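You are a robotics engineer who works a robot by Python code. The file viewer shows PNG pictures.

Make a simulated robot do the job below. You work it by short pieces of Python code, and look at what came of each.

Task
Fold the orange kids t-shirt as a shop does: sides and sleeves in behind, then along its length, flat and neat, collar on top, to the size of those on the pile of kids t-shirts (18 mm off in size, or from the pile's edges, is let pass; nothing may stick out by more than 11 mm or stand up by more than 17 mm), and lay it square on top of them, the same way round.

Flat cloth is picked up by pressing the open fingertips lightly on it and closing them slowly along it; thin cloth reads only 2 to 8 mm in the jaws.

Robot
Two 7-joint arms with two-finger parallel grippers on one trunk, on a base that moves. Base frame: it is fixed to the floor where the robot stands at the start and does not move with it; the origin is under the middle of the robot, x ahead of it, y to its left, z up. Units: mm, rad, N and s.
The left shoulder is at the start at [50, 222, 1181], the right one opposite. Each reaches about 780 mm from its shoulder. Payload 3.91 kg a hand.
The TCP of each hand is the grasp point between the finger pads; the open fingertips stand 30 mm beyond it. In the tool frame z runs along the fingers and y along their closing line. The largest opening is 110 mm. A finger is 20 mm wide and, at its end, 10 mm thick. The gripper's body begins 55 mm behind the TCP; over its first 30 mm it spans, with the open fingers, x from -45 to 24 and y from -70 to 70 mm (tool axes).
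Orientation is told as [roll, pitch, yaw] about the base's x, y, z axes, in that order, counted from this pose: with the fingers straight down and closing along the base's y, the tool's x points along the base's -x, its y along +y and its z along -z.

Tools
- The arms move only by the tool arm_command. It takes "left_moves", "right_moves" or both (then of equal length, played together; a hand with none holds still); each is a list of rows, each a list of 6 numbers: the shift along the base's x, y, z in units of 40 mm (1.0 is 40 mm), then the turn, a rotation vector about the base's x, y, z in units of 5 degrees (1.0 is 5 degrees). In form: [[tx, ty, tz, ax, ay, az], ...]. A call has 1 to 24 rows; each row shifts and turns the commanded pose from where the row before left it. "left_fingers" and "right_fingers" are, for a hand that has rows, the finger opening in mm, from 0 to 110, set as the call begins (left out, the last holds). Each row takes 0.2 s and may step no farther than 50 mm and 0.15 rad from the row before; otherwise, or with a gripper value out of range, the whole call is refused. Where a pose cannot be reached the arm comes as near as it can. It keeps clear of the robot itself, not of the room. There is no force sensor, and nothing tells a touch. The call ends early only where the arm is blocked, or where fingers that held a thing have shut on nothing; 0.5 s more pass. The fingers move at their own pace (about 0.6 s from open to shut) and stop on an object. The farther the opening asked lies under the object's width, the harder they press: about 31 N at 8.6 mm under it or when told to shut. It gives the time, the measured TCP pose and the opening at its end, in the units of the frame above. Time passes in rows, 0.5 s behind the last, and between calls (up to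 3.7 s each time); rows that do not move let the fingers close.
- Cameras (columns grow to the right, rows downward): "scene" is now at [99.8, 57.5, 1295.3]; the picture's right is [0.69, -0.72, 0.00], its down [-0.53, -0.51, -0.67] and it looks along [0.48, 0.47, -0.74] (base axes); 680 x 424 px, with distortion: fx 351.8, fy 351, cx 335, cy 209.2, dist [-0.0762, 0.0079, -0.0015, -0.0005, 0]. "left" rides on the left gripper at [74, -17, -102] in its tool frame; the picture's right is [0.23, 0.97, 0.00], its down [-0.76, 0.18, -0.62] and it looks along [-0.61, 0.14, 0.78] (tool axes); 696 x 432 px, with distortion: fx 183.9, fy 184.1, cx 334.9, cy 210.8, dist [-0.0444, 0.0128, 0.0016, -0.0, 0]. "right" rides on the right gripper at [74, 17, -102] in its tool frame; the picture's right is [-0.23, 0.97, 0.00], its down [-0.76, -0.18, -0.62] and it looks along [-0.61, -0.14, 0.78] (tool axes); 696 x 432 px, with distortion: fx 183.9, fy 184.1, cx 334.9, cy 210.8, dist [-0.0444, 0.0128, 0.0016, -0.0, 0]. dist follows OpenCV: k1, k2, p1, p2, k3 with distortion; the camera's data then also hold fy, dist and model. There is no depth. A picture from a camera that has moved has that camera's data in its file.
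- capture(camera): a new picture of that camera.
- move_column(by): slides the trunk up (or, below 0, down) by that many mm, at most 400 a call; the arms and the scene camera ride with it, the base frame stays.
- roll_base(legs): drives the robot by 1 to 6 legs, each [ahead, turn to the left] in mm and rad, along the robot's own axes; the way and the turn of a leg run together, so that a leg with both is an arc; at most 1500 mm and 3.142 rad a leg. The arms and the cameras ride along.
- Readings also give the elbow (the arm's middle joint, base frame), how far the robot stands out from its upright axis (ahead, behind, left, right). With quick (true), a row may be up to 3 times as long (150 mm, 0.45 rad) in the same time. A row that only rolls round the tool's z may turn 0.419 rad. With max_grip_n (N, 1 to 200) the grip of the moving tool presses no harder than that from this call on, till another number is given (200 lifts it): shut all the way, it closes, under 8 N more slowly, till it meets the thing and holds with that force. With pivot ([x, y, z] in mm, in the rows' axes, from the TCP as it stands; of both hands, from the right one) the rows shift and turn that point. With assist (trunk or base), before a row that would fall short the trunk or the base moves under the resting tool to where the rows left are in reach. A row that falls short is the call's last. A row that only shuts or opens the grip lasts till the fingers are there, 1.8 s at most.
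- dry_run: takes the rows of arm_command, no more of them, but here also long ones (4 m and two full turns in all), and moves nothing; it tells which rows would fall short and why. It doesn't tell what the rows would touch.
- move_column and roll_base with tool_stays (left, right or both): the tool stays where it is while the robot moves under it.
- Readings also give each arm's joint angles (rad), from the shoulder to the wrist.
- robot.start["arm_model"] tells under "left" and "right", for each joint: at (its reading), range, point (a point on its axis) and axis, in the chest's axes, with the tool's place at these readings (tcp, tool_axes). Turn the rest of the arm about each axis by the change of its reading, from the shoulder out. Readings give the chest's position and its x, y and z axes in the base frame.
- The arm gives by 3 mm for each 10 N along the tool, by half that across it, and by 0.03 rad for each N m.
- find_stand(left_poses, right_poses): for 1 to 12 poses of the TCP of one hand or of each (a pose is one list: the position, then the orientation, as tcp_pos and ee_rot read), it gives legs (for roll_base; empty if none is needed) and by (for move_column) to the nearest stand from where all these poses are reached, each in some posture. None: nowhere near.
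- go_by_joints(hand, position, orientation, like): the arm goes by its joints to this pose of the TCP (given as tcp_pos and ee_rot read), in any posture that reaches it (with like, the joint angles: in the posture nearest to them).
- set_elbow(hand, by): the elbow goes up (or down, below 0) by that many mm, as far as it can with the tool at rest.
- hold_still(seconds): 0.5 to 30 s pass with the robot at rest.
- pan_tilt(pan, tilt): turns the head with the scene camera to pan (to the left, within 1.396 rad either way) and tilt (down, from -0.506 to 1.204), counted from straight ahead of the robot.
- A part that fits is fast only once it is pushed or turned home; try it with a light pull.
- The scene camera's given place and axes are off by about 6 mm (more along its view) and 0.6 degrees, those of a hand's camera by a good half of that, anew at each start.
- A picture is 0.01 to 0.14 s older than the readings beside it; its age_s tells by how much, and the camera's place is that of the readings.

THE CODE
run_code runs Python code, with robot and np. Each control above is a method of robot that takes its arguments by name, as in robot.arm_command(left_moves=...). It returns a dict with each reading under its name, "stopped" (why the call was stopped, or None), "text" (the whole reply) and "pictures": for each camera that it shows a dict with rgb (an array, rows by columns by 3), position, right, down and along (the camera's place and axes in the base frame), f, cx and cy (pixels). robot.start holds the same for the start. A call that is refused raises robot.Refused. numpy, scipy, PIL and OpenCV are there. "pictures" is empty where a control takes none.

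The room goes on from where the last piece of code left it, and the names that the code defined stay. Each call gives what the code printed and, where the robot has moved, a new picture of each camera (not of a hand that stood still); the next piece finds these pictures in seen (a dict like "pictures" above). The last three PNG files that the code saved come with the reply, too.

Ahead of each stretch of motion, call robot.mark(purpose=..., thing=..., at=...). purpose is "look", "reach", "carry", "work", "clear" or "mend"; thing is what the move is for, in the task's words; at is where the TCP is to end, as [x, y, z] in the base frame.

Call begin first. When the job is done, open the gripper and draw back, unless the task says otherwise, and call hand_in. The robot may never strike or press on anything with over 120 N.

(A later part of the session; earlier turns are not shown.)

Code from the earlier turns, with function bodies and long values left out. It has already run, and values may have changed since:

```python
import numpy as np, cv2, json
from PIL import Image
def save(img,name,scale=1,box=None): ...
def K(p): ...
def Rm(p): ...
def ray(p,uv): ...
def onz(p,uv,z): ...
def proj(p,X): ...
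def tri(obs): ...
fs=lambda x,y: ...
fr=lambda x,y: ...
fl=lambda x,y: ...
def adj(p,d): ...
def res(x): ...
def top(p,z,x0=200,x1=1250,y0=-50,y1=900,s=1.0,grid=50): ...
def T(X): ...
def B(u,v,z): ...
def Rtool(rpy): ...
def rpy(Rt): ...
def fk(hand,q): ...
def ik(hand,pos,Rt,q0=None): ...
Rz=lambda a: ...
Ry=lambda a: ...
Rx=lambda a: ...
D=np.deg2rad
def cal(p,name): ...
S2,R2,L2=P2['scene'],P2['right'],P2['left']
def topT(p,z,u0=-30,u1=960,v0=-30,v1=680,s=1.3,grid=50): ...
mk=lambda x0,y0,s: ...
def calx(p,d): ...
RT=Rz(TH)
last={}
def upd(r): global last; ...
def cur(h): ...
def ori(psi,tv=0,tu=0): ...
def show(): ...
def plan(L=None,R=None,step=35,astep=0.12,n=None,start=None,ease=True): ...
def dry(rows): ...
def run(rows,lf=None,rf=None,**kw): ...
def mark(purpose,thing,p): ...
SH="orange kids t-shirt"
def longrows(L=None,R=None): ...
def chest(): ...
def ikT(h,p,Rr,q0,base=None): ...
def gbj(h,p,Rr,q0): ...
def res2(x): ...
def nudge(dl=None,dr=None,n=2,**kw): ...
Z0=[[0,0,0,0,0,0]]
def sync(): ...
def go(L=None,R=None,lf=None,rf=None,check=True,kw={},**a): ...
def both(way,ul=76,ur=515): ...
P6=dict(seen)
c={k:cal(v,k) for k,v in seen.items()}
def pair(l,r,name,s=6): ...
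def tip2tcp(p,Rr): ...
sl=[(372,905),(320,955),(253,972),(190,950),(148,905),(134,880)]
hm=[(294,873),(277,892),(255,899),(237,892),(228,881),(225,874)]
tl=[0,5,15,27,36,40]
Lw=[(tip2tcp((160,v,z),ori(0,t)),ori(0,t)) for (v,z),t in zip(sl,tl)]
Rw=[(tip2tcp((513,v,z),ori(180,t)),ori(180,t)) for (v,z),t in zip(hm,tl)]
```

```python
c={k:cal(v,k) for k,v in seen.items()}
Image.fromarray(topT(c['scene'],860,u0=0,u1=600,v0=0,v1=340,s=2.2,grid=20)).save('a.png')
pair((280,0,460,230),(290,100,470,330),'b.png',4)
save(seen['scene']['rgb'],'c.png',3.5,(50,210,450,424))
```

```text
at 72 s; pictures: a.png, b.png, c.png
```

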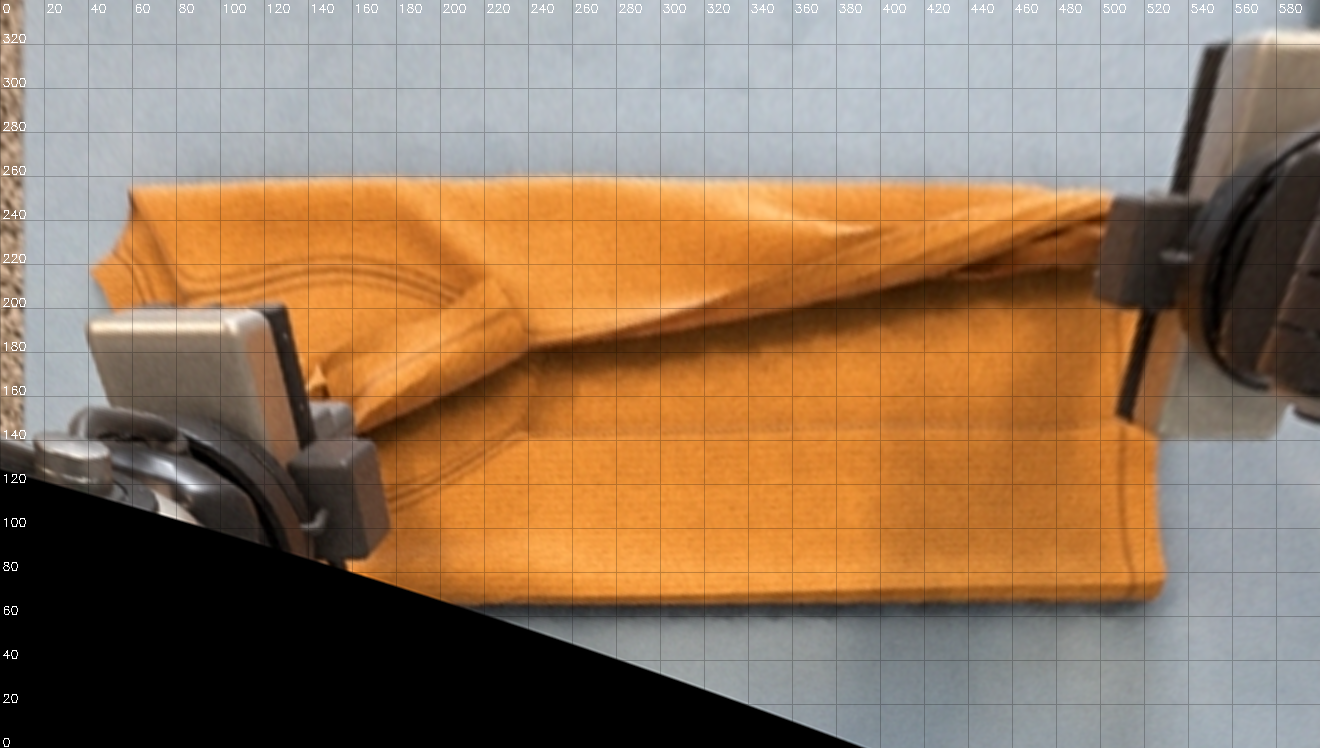

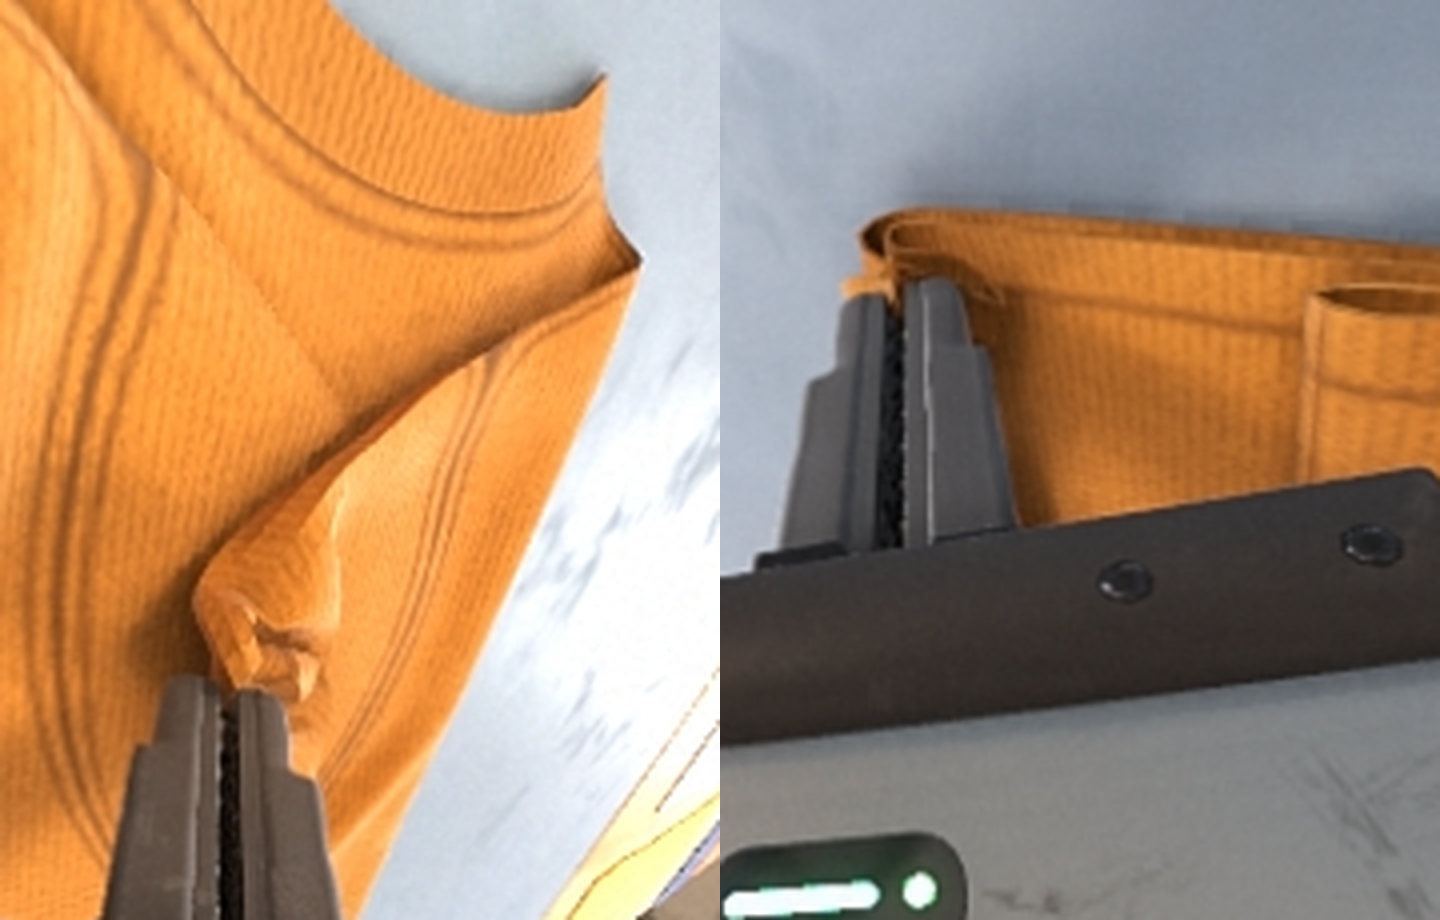

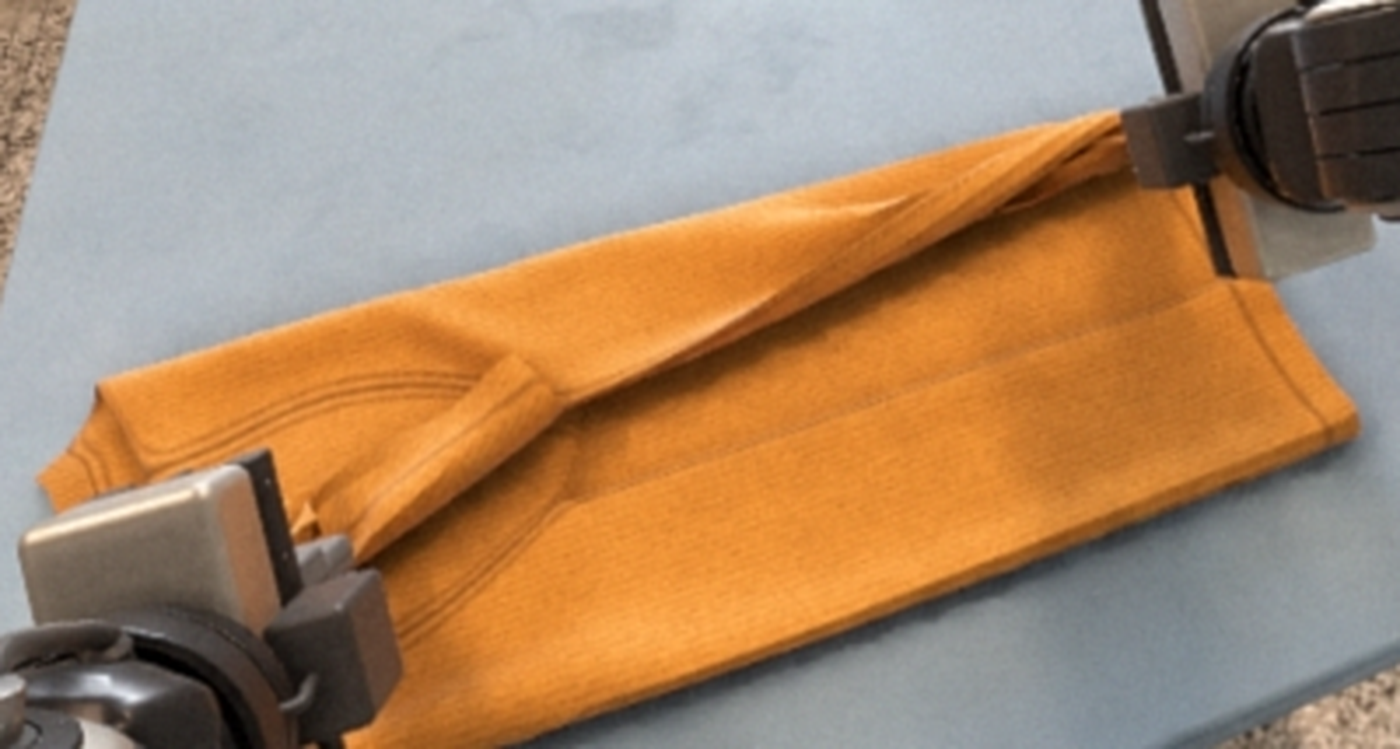

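```python
mark("clear",SH,(513,190,1000))
go(L=[((160,113,907),ori(0,39))],R=[((513,204,900),ori(180,40))],lf=24,rf=24,n=2,check=False)
print(go(L=[((160,88,917),ori(0,27)),((155,85,955),ori(0,13)),((130,130,1010),ori(0,0))],R=[((513,172,908),ori(180,36)),((520,160,945),ori(180,22)),((560,170,1010),ori(180,0))],step=18)); show()
```

```text
dry(10): left hand would fall short: row 2 (row 2: joint 4 at its end (1 is at the shoulder); short by 7.0 mm and 0.035 rad; another posture of the arm reaches the last pose; with assist the robot looks for a place from which the rows are in reach)
False
left [160.  113.5 906.9] z [-0.    0.63 -0.78] x [-1. -0.  0.] w 23.9 q [ 1.31  0.72 -1.96  2.48  0.35 -1.62  0.33] el [-114.   58. 1114.]
right [513.3 204.8 899.7] z [-0.    0.64 -0.76] x [ 1.  0. -0.] w 23.7 q [ 1.25  1.09 -1.77  2.25  0.42 -1.15 -0.09] el [ 766.  -26. 1129.]
base [ 289.1 -221.5] 89.8 chest z 1181.5 t 73.3
at 73 s; pictures: scene, right, left
```

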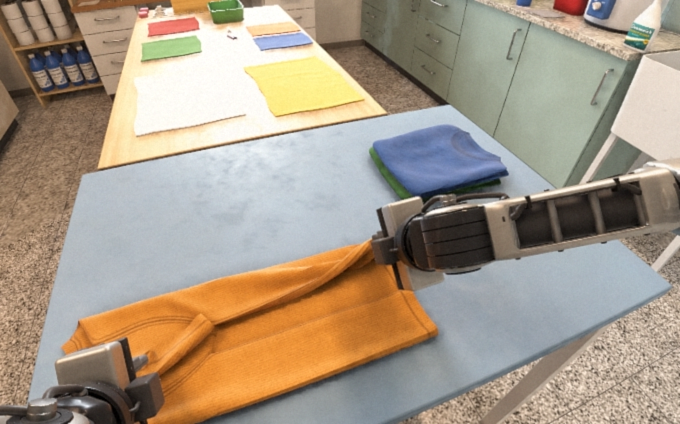

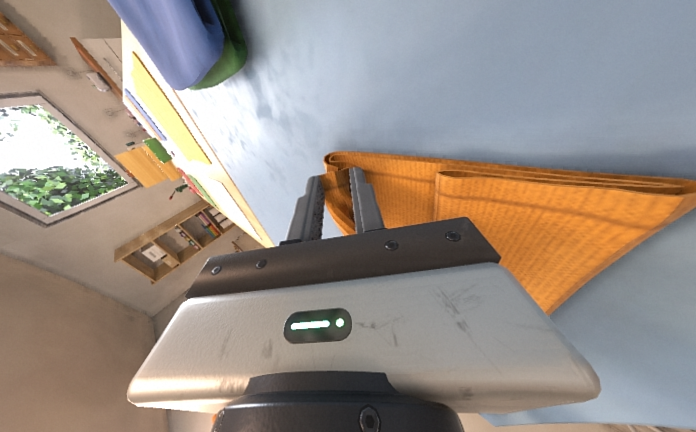

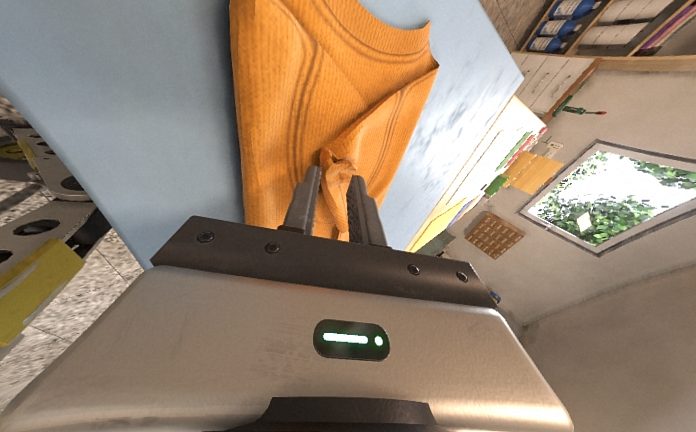

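```python
pair((270,100,420,250),(280,120,430,270),'b.png',5)
save(seen['scene']['rgb'],'c.png',3.5,(50,210,450,424))
```

```text
at 73 s; pictures: b.png, c.png
```

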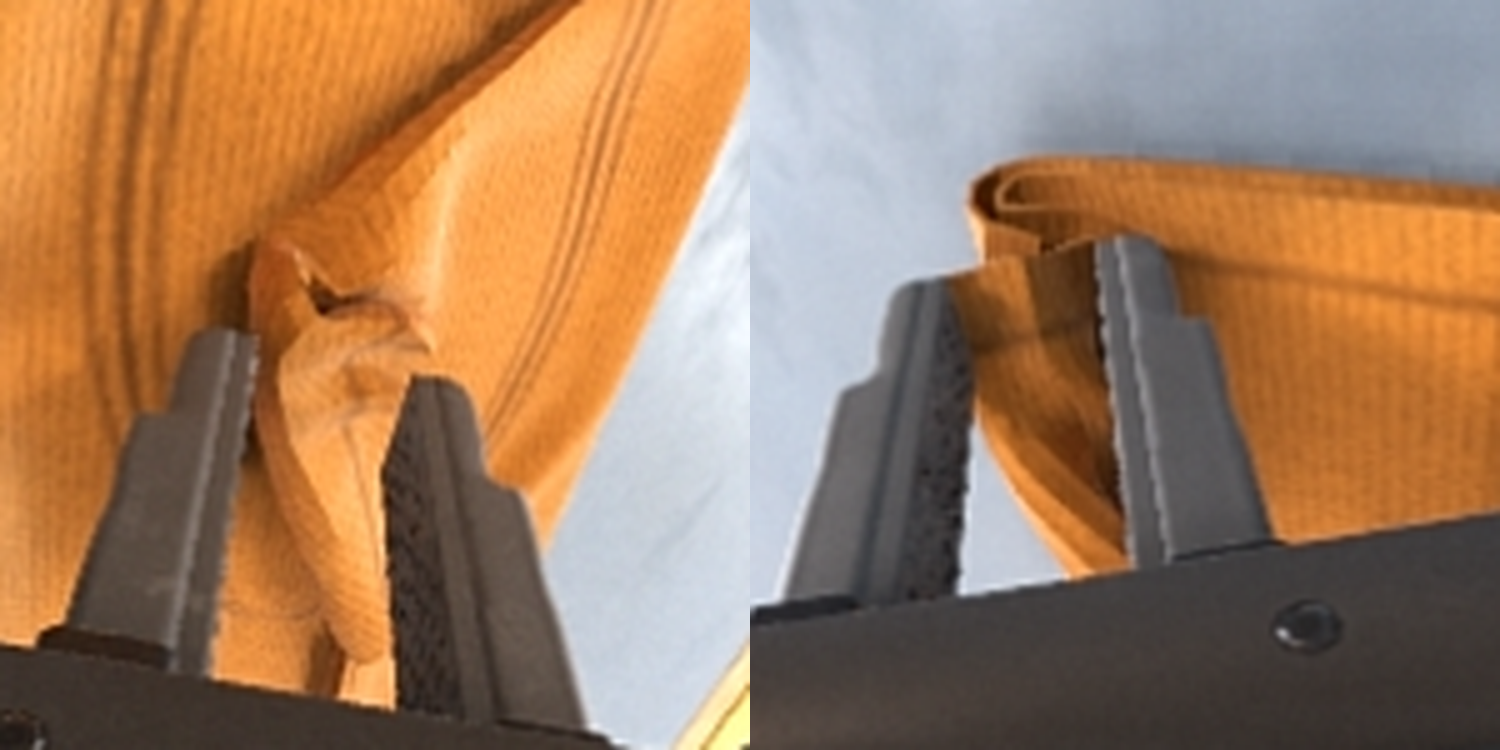

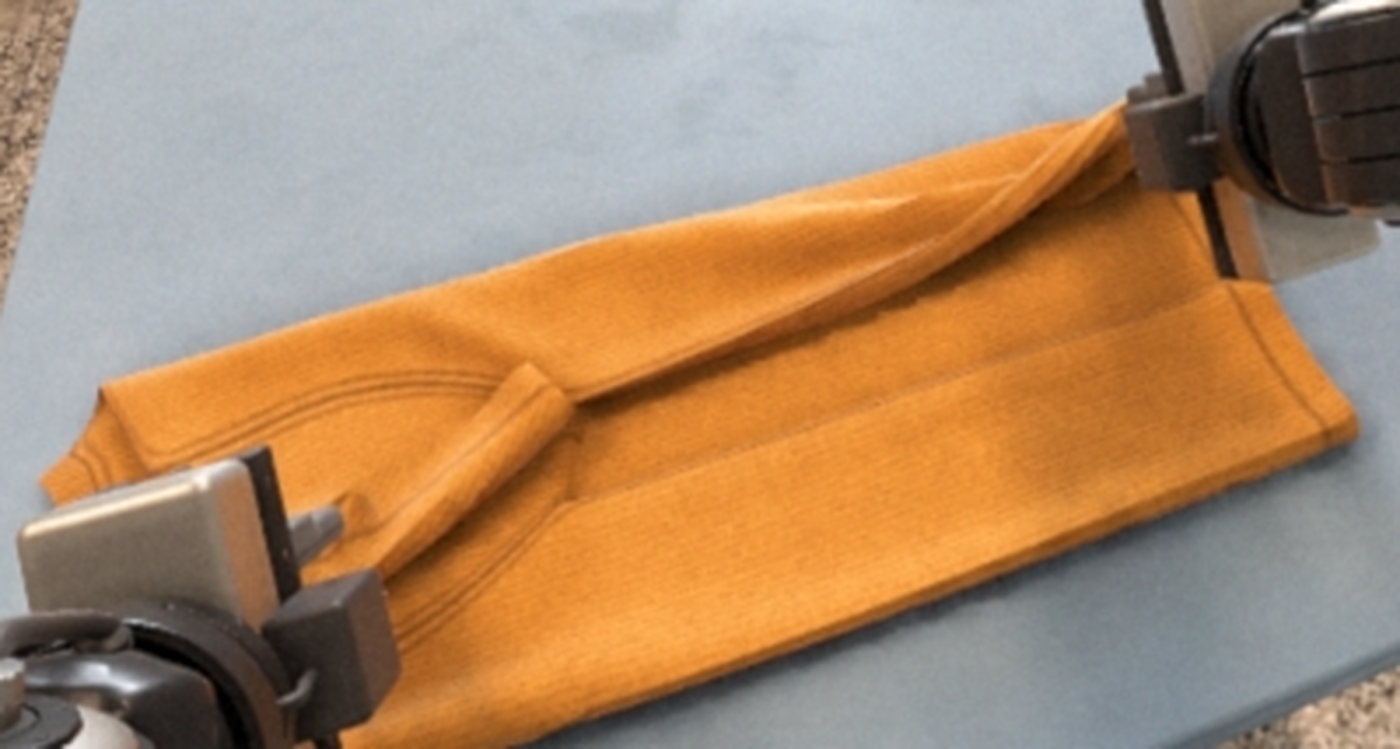

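```python
go(L=[((160,119,916),ori(0,36))],R=[((513,210,908),ori(180,38))],lf=46,rf=46,n=2,check=False)
print(go(L=[((158,98,921),ori(0,25)),((150,92,955),ori(0,10)),((120,130,1010),ori(0,0))],R=[((513,172,910),ori(180,34)),((520,158,945),ori(180,20)),((560,170,1010),ori(180,0))],step=18)); show()
```

```text
dry(11): every row is in reach
True
left [ 120.2  130.1 1010. ] z [ 0.  0. -1.] x [-1.  0. -0.] w 46.0 q [ 1.63  0.9  -1.57  2.19  1.63 -1.59 -0.27] el [-152.   33. 1193.]
right [ 559.3  170.  1010.5] z [ 0. -0. -1.] x [ 1.  0. -0.] w 45.8 q [ 1.64  1.12 -1.58  2.02  1.62 -1.61 -0.68] el [ 772.  -26. 1190.]
base [ 289.1 -221.6] 89.8 chest z 1180.5 t 77.1
at 77 s; pictures: scene, right, left
```

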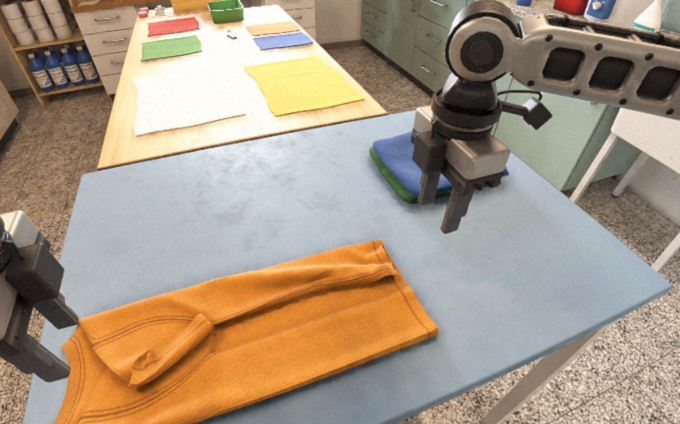

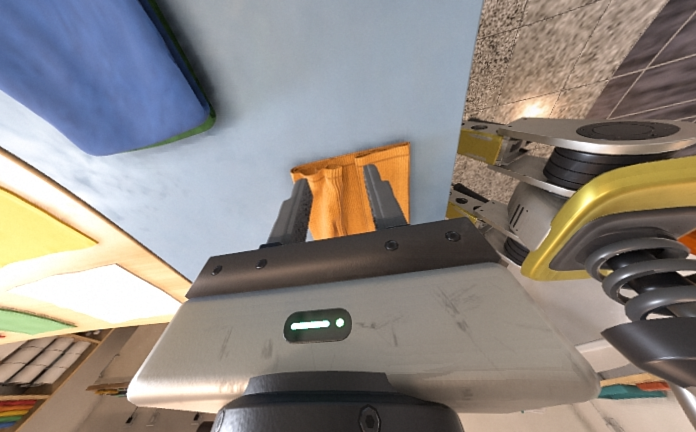

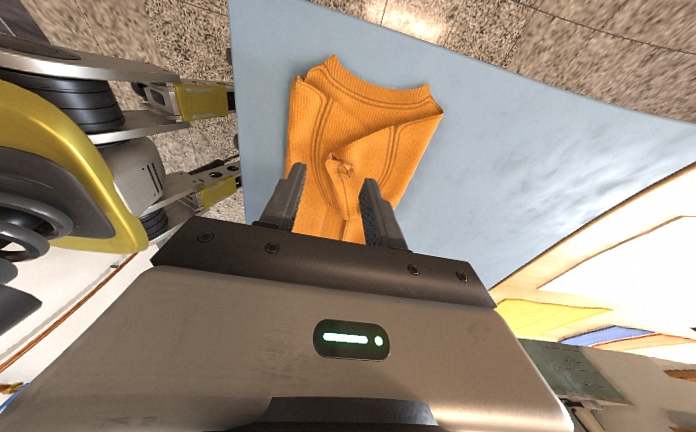

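```python
P8=dict(seen); c8=c={k:cal(v,k) for k,v in seen.items()}
Image.fromarray(topT(c['scene'],862,u0=0,u1=600,v0=0,v1=340,s=2.2,grid=20)).save('a.png')
pair((280,100,420,250),(280,110,420,260),'b.png',6)
save(seen['scene']['rgb'],'c.png',3.8,(50,210,450,424))
```

```text
at 77 s; pictures: a.png, b.png, c.png
```

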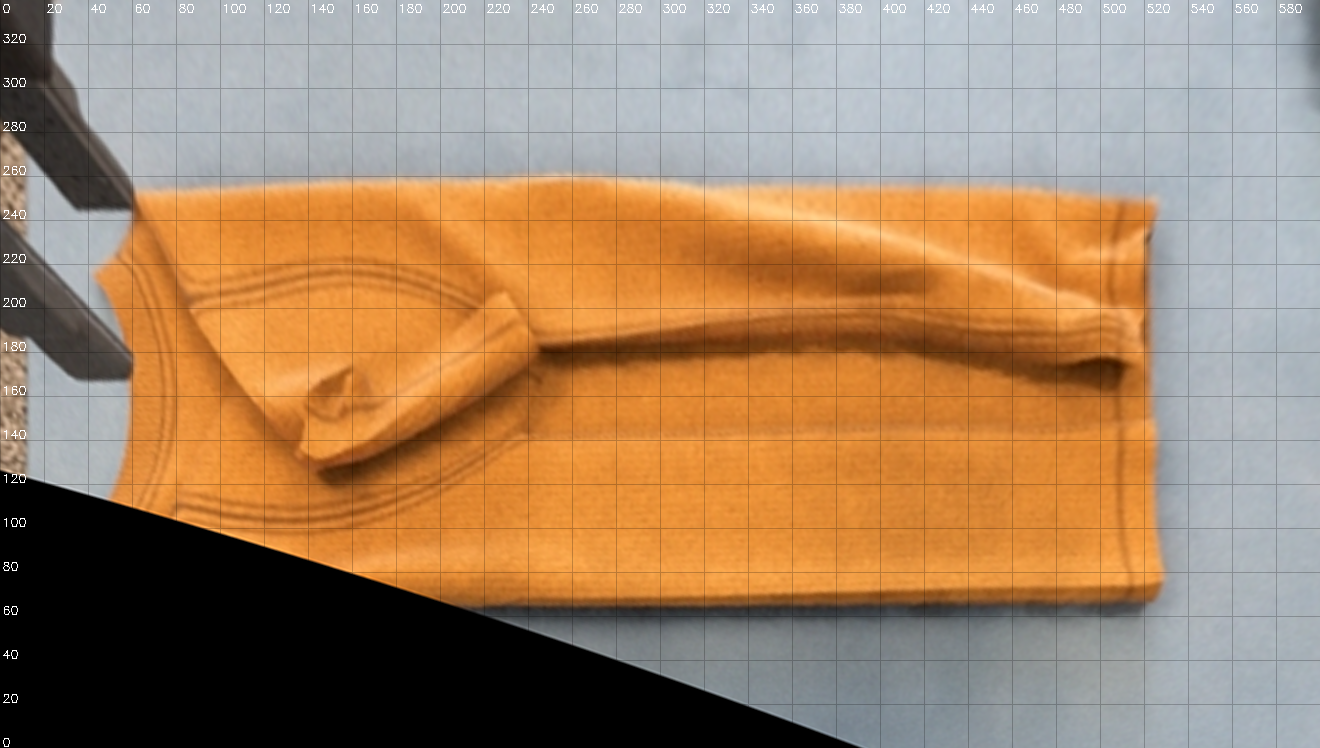

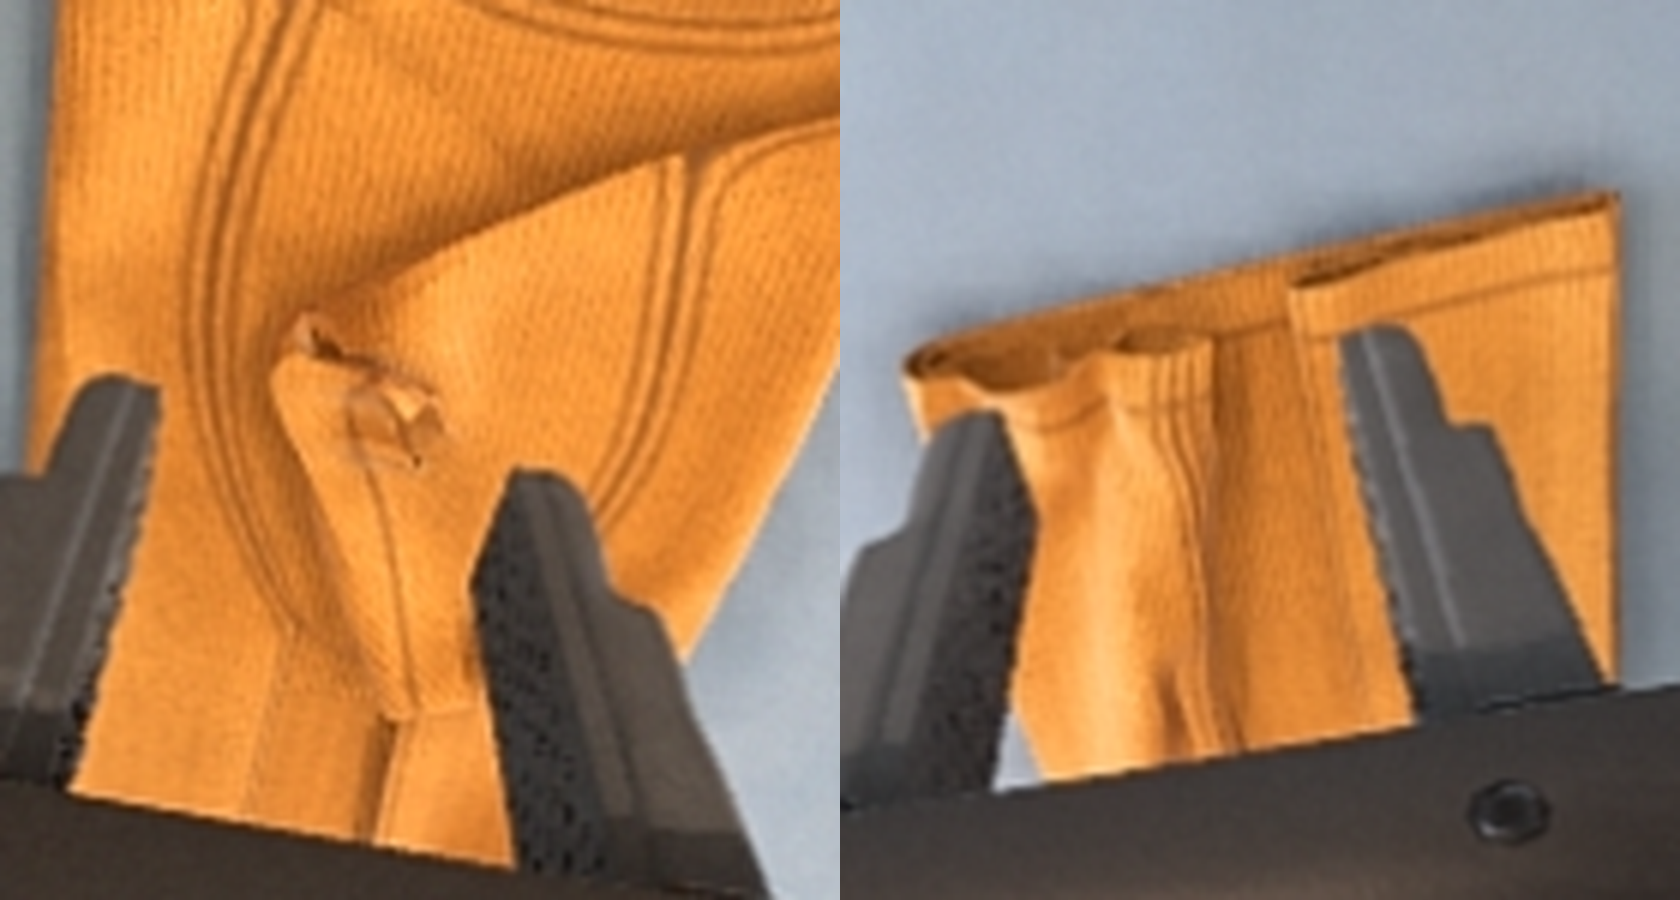

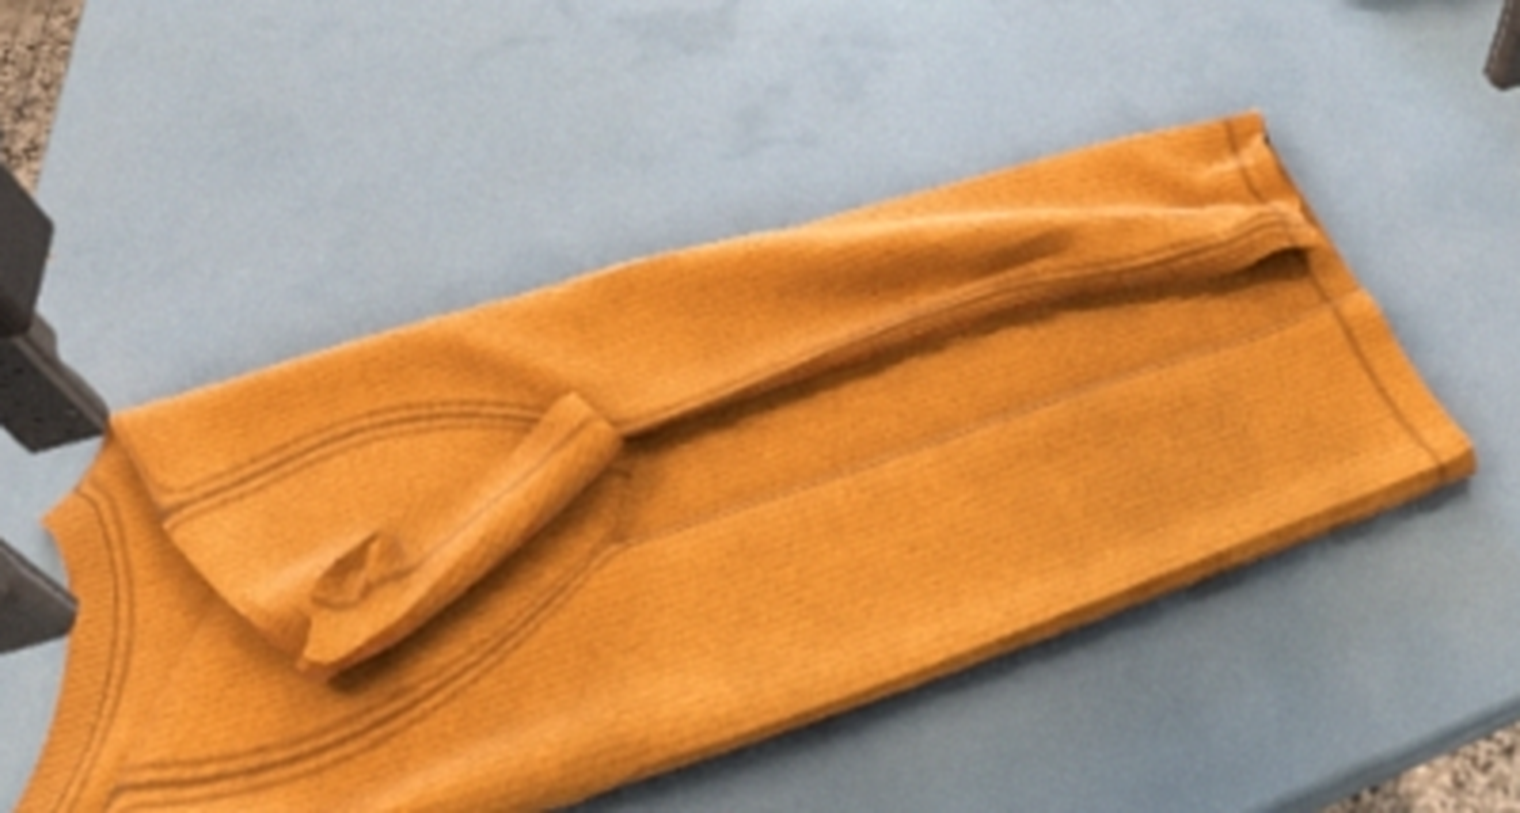

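```python
l6=mk(280,100,6); s38=mk(50,210,3.8); r6=mk(280-140,110,6)
for k,o in {'cuff corner':[(c['scene'],s38(573,394)),(c['left'],l6(490,705))],
 'armpit fold':[(c['scene'],s38(622,437)),(c['left'],l6(398,720))],
 'crumple':[(c['scene'],s38(380,532)),(c['left'],l6(440,415))],
 'fold top':[(c['scene'],s38(300,662)),(c['left'],l6(298,318))],
 'seam end':[(c['scene'],s38(165,525)),(c['left'],l6(695,152))],
 'armpit1':[(c['scene'],s38(615,548)),(c['left'],l6(295,632))],
 'collar tip':[(c['scene'],s38(42,520)),(c['left'],(428,83))],
 'shoulder far':[(c['scene'],s38(108,414)),(c['left'],(444,113))],
 'hem far':[(c['scene'],s38(1260,112)),(c['right'],r6(903,368))],
 'hem flap2':[(c['scene'],s38(1315,243)),(c['right'],r6(1213,338))],
 'hem flap1':[(c['scene'],s38(1366,292)),(c['right'],r6(1290,289))],
 'hem near':[(c['scene'],s38(1474,455)),(c['right'],r6(1617,200))],
 }.items():
    X,e=tri(o); print(k,T(X).round(1),e)
Image.fromarray(np.hstack([topT(c['left'],868,u0=20,u1=280,v0=40,v1=280,s=3,grid=20),topT(c['scene'],868,u0=20,u1=280,v0=40,v1=280,s=3,grid=20)])).save('a.png')
```

```text
cuff corner [232.2 200.6 873.4] [1.8, 1.8]
armpit fold [246.5 178.5 870.6] [1.0, 1.0]
crumple [159.3 169.2 861.4] [4.0, 4.0]
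fold top [138.5 127.6 871.7] [2.0, 2.0]
seam end [ 85.7 201.1 859.8] [0.3, 0.3]
armpit1 [236.  146.1 853.3] [0.1, 0.1]
collar tip [ 34.1 224.  848.3] [0.5, 0.5]
shoulder far [ 58.  256.3 857.7] [0.4, 0.4]
hem far [527.6 249.3 858.9] [0.4, 0.4]
hem flap2 [517.6 172.9 861.9] [2.8, 2.8]
hem flap1 [526.1 149.9 858.2] [0.1, 0.1]
hem near [530.   73.3 857.8] [1.2, 1.2]
at 77 s; pictures: a.png
```

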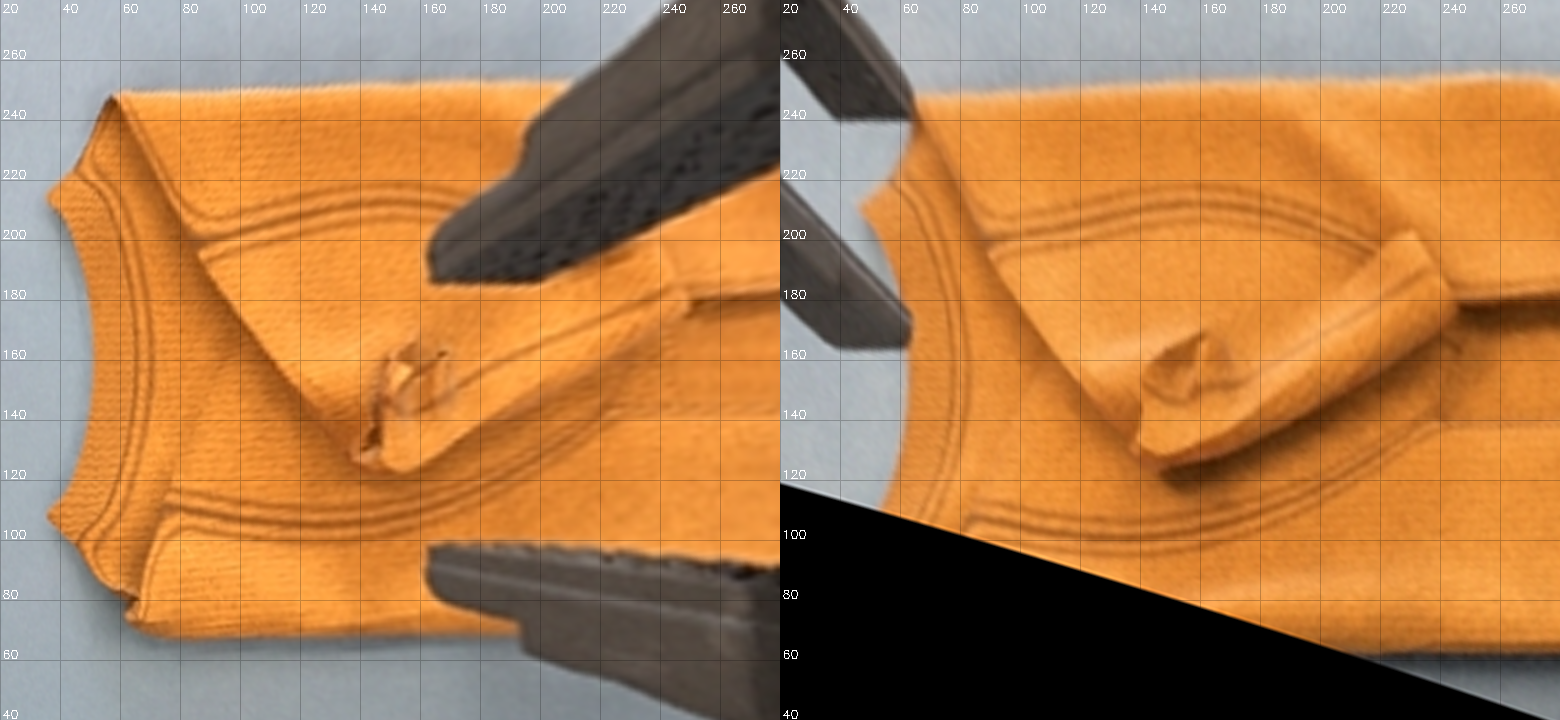

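```python
dd=np.array([0.464,-0.886]); s0=np.array([178,202.]); oS=ori(-62)
mark("mend","sleeve of the orange kids t-shirt",(*(s0+95*dd),897))
print(go(L=[((165,200,945),ori(-50)),((*s0,915),oS),((*s0,898),oS)],lf=48,step=25)); show()
```

```text
dry(12): every row is in reach
True
left [178.7 202.2 897.7] z [ 0.  0. -1.] x [-0.47  0.88  0.  ] w 49.0 q [ 1.43  0.59 -1.7   1.78  1.41 -1.4  -1.43] el [ -81.   87. 1140.]
right [ 559.6  170.2 1010.3] z [ 0.  0. -1.] x [1. 0. 0.] w 45.8 q [ 1.64  1.12 -1.58  2.02  1.62 -1.61 -0.68] el [ 772.  -25. 1189.]
base [ 289.1 -221.5] 89.8 chest z 1179.3 t 79.9
at 80 s; pictures: scene, left
```

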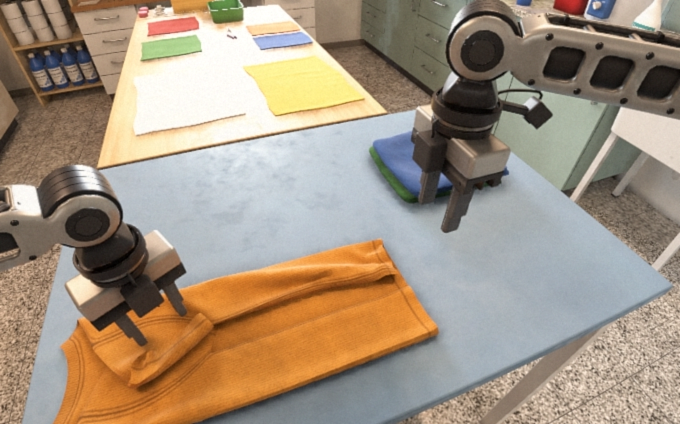

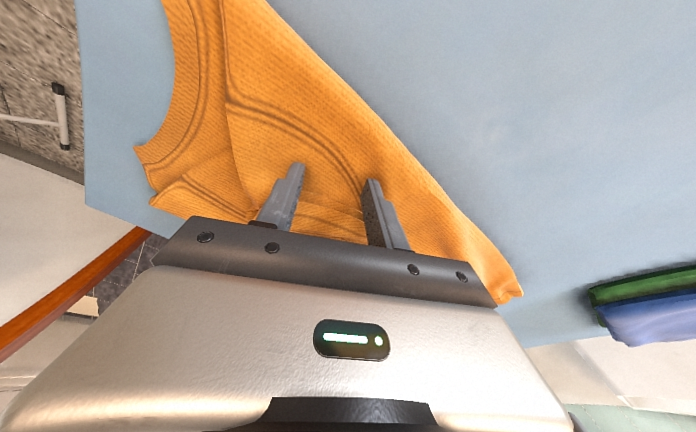

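```python
print(go(L=[((*(s0+48*dd),896),oS)],step=10,check=False)); show()
p=robot.capture(camera='scene')['pictures']['scene']; save(p['rgb'],'a.png',5,(50,260,290,424))
```

```text
True
left [200.3 159.8 896.3] z [ 0. -0. -1.] x [-0.47  0.88 -0.  ] w 48.1 q [ 1.41  0.57 -1.7   1.92  1.37 -1.41 -1.27] el [ -75.   89. 1135.]
right [ 559.4  170.1 1010.3] z [ 0.  0. -1.] x [1. 0. 0.] w 45.8 q [ 1.64  1.12 -1.58  2.02  1.62 -1.61 -0.68] el [ 772.  -25. 1189.]
base [ 289.1 -221.5] 89.8 chest z 1179.3 t 81.6
at 82 s; pictures: scene, left, a.png
```

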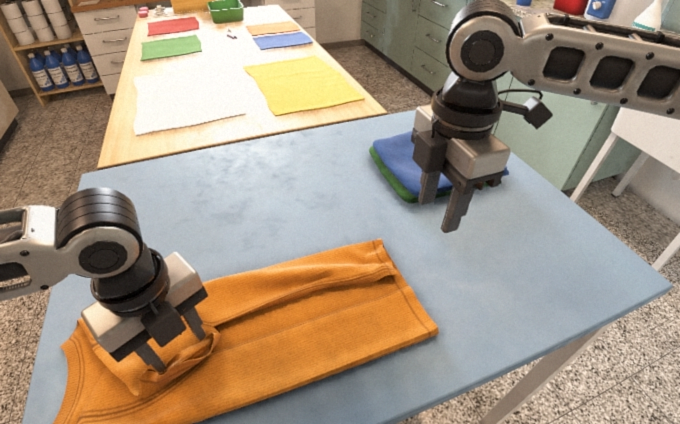

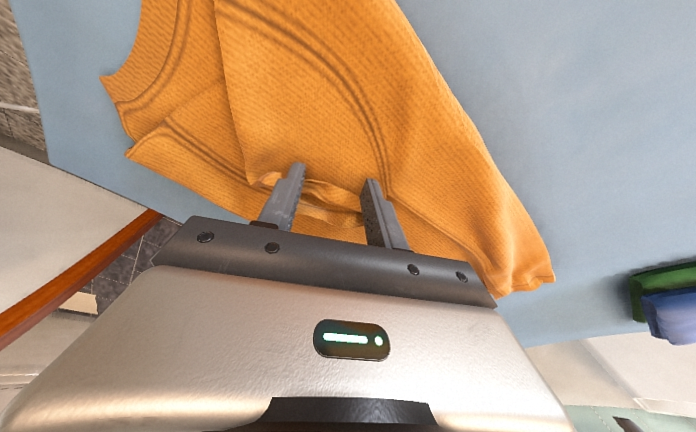

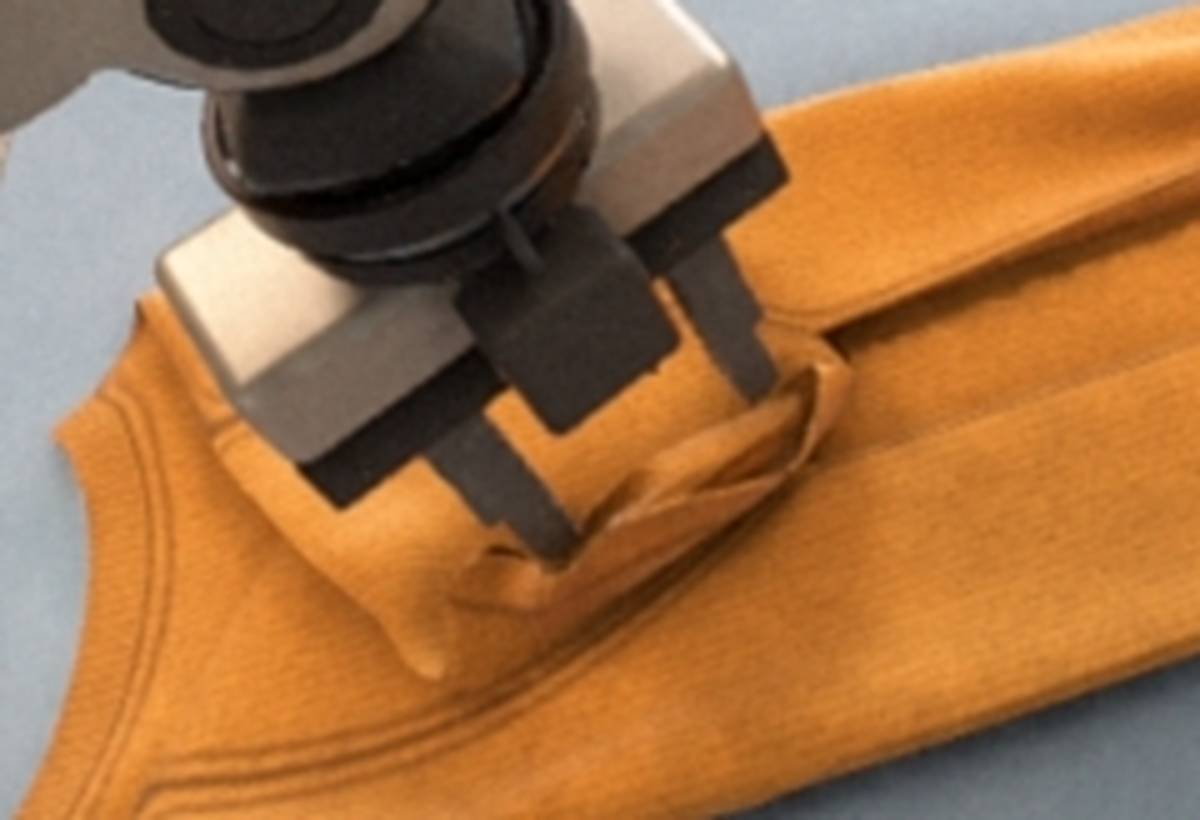

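```python
print(go(L=[((*(s0+92*dd),895),oS),((*(s0+108*dd),905),oS),((240,112,960),ori(-40)),((270,135,1000),ori(0))],step=12,astep=.11)); show()
```

```text
dry(20): every row is in reach
True
left [ 270.1  135.8 1000.8] z [ 0.  0. -1.] x [-1. -0. -0.] w 48.1 q [ 1.54  0.36 -1.51  1.93  1.56 -1.63  0.  ] el [ -18.  116. 1173.]
right [ 559.4  170.1 1010.3] z [ 0.  0. -1.] x [1. 0. 0.] w 45.8 q [ 1.64  1.12 -1.58  2.02  1.62 -1.61 -0.68] el [ 772.  -25. 1189.]
base [ 289.1 -221.5] 89.8 chest z 1180.1 t 86.7
at 87 s; pictures: scene, left
```

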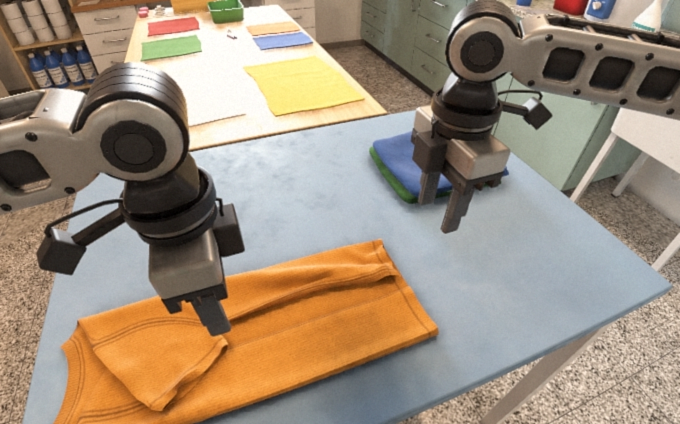

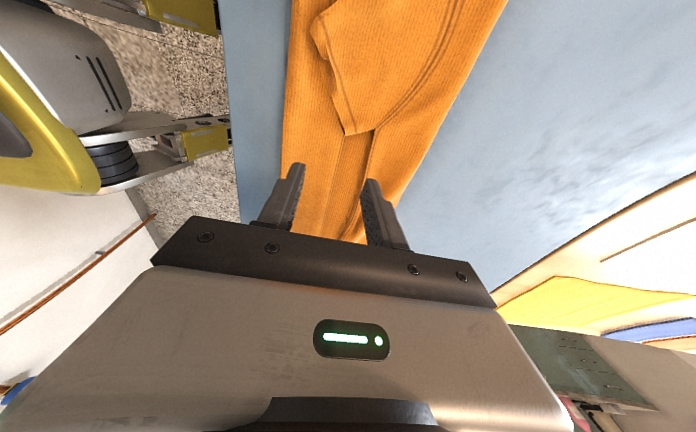

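```python
def basenow():
    c,Rc=chest(); Rb=RT.T@Rc; return np.r_[T(c)[:2],np.rad2deg(np.arctan2(Rb[1,0],Rb[0,0]))]
def virt(p,Rr,vb):
    b=basenow(); Q=Rz(D(b[2]-vb[2])); dz=(vb[3] if len(vb)>3 else 0)
    return Q@(np.array(p,float)-[vb[0],vb[1],dz])+[b[0],b[1],0], Q@Rr
def emul(seq):
    L=[virt(*l,vb) for vb,l,r in seq]; R=[virt(*r,vb) for vb,l,r in seq]
    return dry(longrows(L=L,R=R))
def pr(u,z,tu,vn=95,vf=222,tn=0,tf=0): return ((u,vn,z),ori(90,tn,tu)),((u,vf,z),ori(270,tf,tu))
b0=basenow(); print(b0)
for tn,tf in((0,0),(12,0),(15,-8)):
    print('tilts',tn,tf)
    seq=[(b0,((380,95,980),ori(45,tn)),((540,230,980),ori(225,tf)))]
    for u,z,tu in[(504,950,0),(504,885,0),(420,990,0),(290,1030,0),(170,985,10),(90,905,20)]: seq.append((b0,*pr(u,z,tu,tn=tn,tf=tf)))
    emul(seq)
    seq=seq[:5]
    for h in(102,115): seq.append(((b0[0],b0[1],h),*pr(290,1030,0,tn=tn,tf=tf)))
    for u,z,tu in[(170,985,15),(80,905,30),(50,930,30)]: seq.append(((b0[0],b0[1],115),*pr(u,z,tu,tn=tn,tf=tf)))
    emul(seq)
cS2=cal(S2,'scene'); c6=cal(P6['scene'],'scene')
print('far leg foot',T(onz(cS2,(468,403),0)).round(0),T(onz(c6,(468,395),0)).round(0),'sink legs',T(onz(cS2,(620,262),0)).round(0),T(onz(cS2,(592,181),0)).round(0),'cabinet',T(onz(cS2,(541,178),0)).round(0),T(onz(cS2,(348,42),0)).round(0))
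```

```text
[ 288.71049839 -220.55733523   89.71062035]
tilts 0 0
dry(7): left hand would fall short: row 2, 3 (row 2: joint 2 at its end (1 is at the shoulder); short by 11.0 mm and 0.07 rad; another posture of the arm reaches the last pose; with assist the robot looks for a place from which the rows are in reach)
right hand would fall short: row 7 (row 7: joint 2 at its end (1 is at the shoulder); short by 92.0 mm and 0.157 rad; no clear posture reaches the last pose from here; with assist the robot looks for a place from which the rows are in reach)
dry(10): left hand would fall short: row 2, 3 (row 2: joint 2 at its end (1 is at the shoulder); short by 11.0 mm and 0.07 rad; another posture of the arm reaches the last pose; with assist the robot looks for a place from which the rows are in reach)
right hand would fall short: row 10 (row 10: joint 2 at its end (1 is at the shoulder); short by 30.0 mm and 0.0 rad; no clear posture reaches the last pose from here; it does with the base 300.0 mm ahead and 0.0 to the left; it does with the tool turned by [0.122, 0.506, 0.0] rad about the base axes; with assist the robot looks for a place from which the rows are in reach)
tilts 12 0
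dry(7): left hand would fall short: row 2, 3 (row 2: joint 2 at its end (1 is at the shoulder); short by 13.0 mm and 0.07 rad; another posture of the arm reaches the last pose; with assist the robot looks for a place from which the rows are in reach)
right hand would fall short: row 7 (row 7: joint 2 at its end (1 is at the shoulder); short by 92.0 mm and 0.157 rad; no clear posture reaches the last pose from here; with assist the robot looks for a place from which the rows are in reach)
dry(10): left hand would fall short: row 2, 3 (row 2: joint 2 at its end (1 is at the shoulder); short by 13.0 mm and 0.07 rad; another posture of the arm reaches the last pose; with assist the robot looks for a place from which the rows are in reach)
right hand would fall short: row 10 (row 10: joint 2 at its end (1 is at the shoulder); short by 30.0 mm and 0.0 rad; no clear posture reaches the last pose from here; it does with the base 300.0 mm ahead and 0.0 to the left; it does with the tool turned by [0.122, 0.506, 0.0] rad about the base axes; with assist the robot looks for a place from which the rows are in reach)
tilts 15 -8
dry(7): left hand would fall short: row 2, 3 (row 2: joint 2 at its end (1 is at the shoulder); short by 14.0 mm and 0.087 rad; another posture of the arm reaches the last pose; with assist the robot looks for a place from which the rows are in reach)
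right hand would fall short: row 7 (row 7: joint 2 at its end (1 is at the shoulder); short by 106.0 mm and 0.175 rad; no clear posture reaches the last pose from here; with assist the robot looks for a place from which the rows are in reach)
dry(10): left hand would fall short: row 2, 3 (row 2: joint 2 at its end (1 is at the shoulder); short by 14.0 mm and 0.087 rad; another posture of the arm reaches the last pose; with assist the robot looks for a place from which the rows are in reach)
right hand would fall short: row 9, 10 (row 9: joint 2 at its end (1 is at the shoulder); short by 7.0 mm and 0.017 rad; no clear posture reaches the last pose from here; it does with the base 200.0 mm ahead and 0.0 to the left and the trunk moved by -300.0; it does with the tool turned by [0.122, 0.506, -0.07] rad about the base axes; with assist the robot looks for a place from which the rows are in reach)
far leg foot [897.  20.  -0.] [903.  21.   0.] sink legs [1981.  240.    0.] [2399.  751.    0.] cabinet [2110.  896.    0.] [1998. 3620.    0.]
at 87 s; pictures: scene
```

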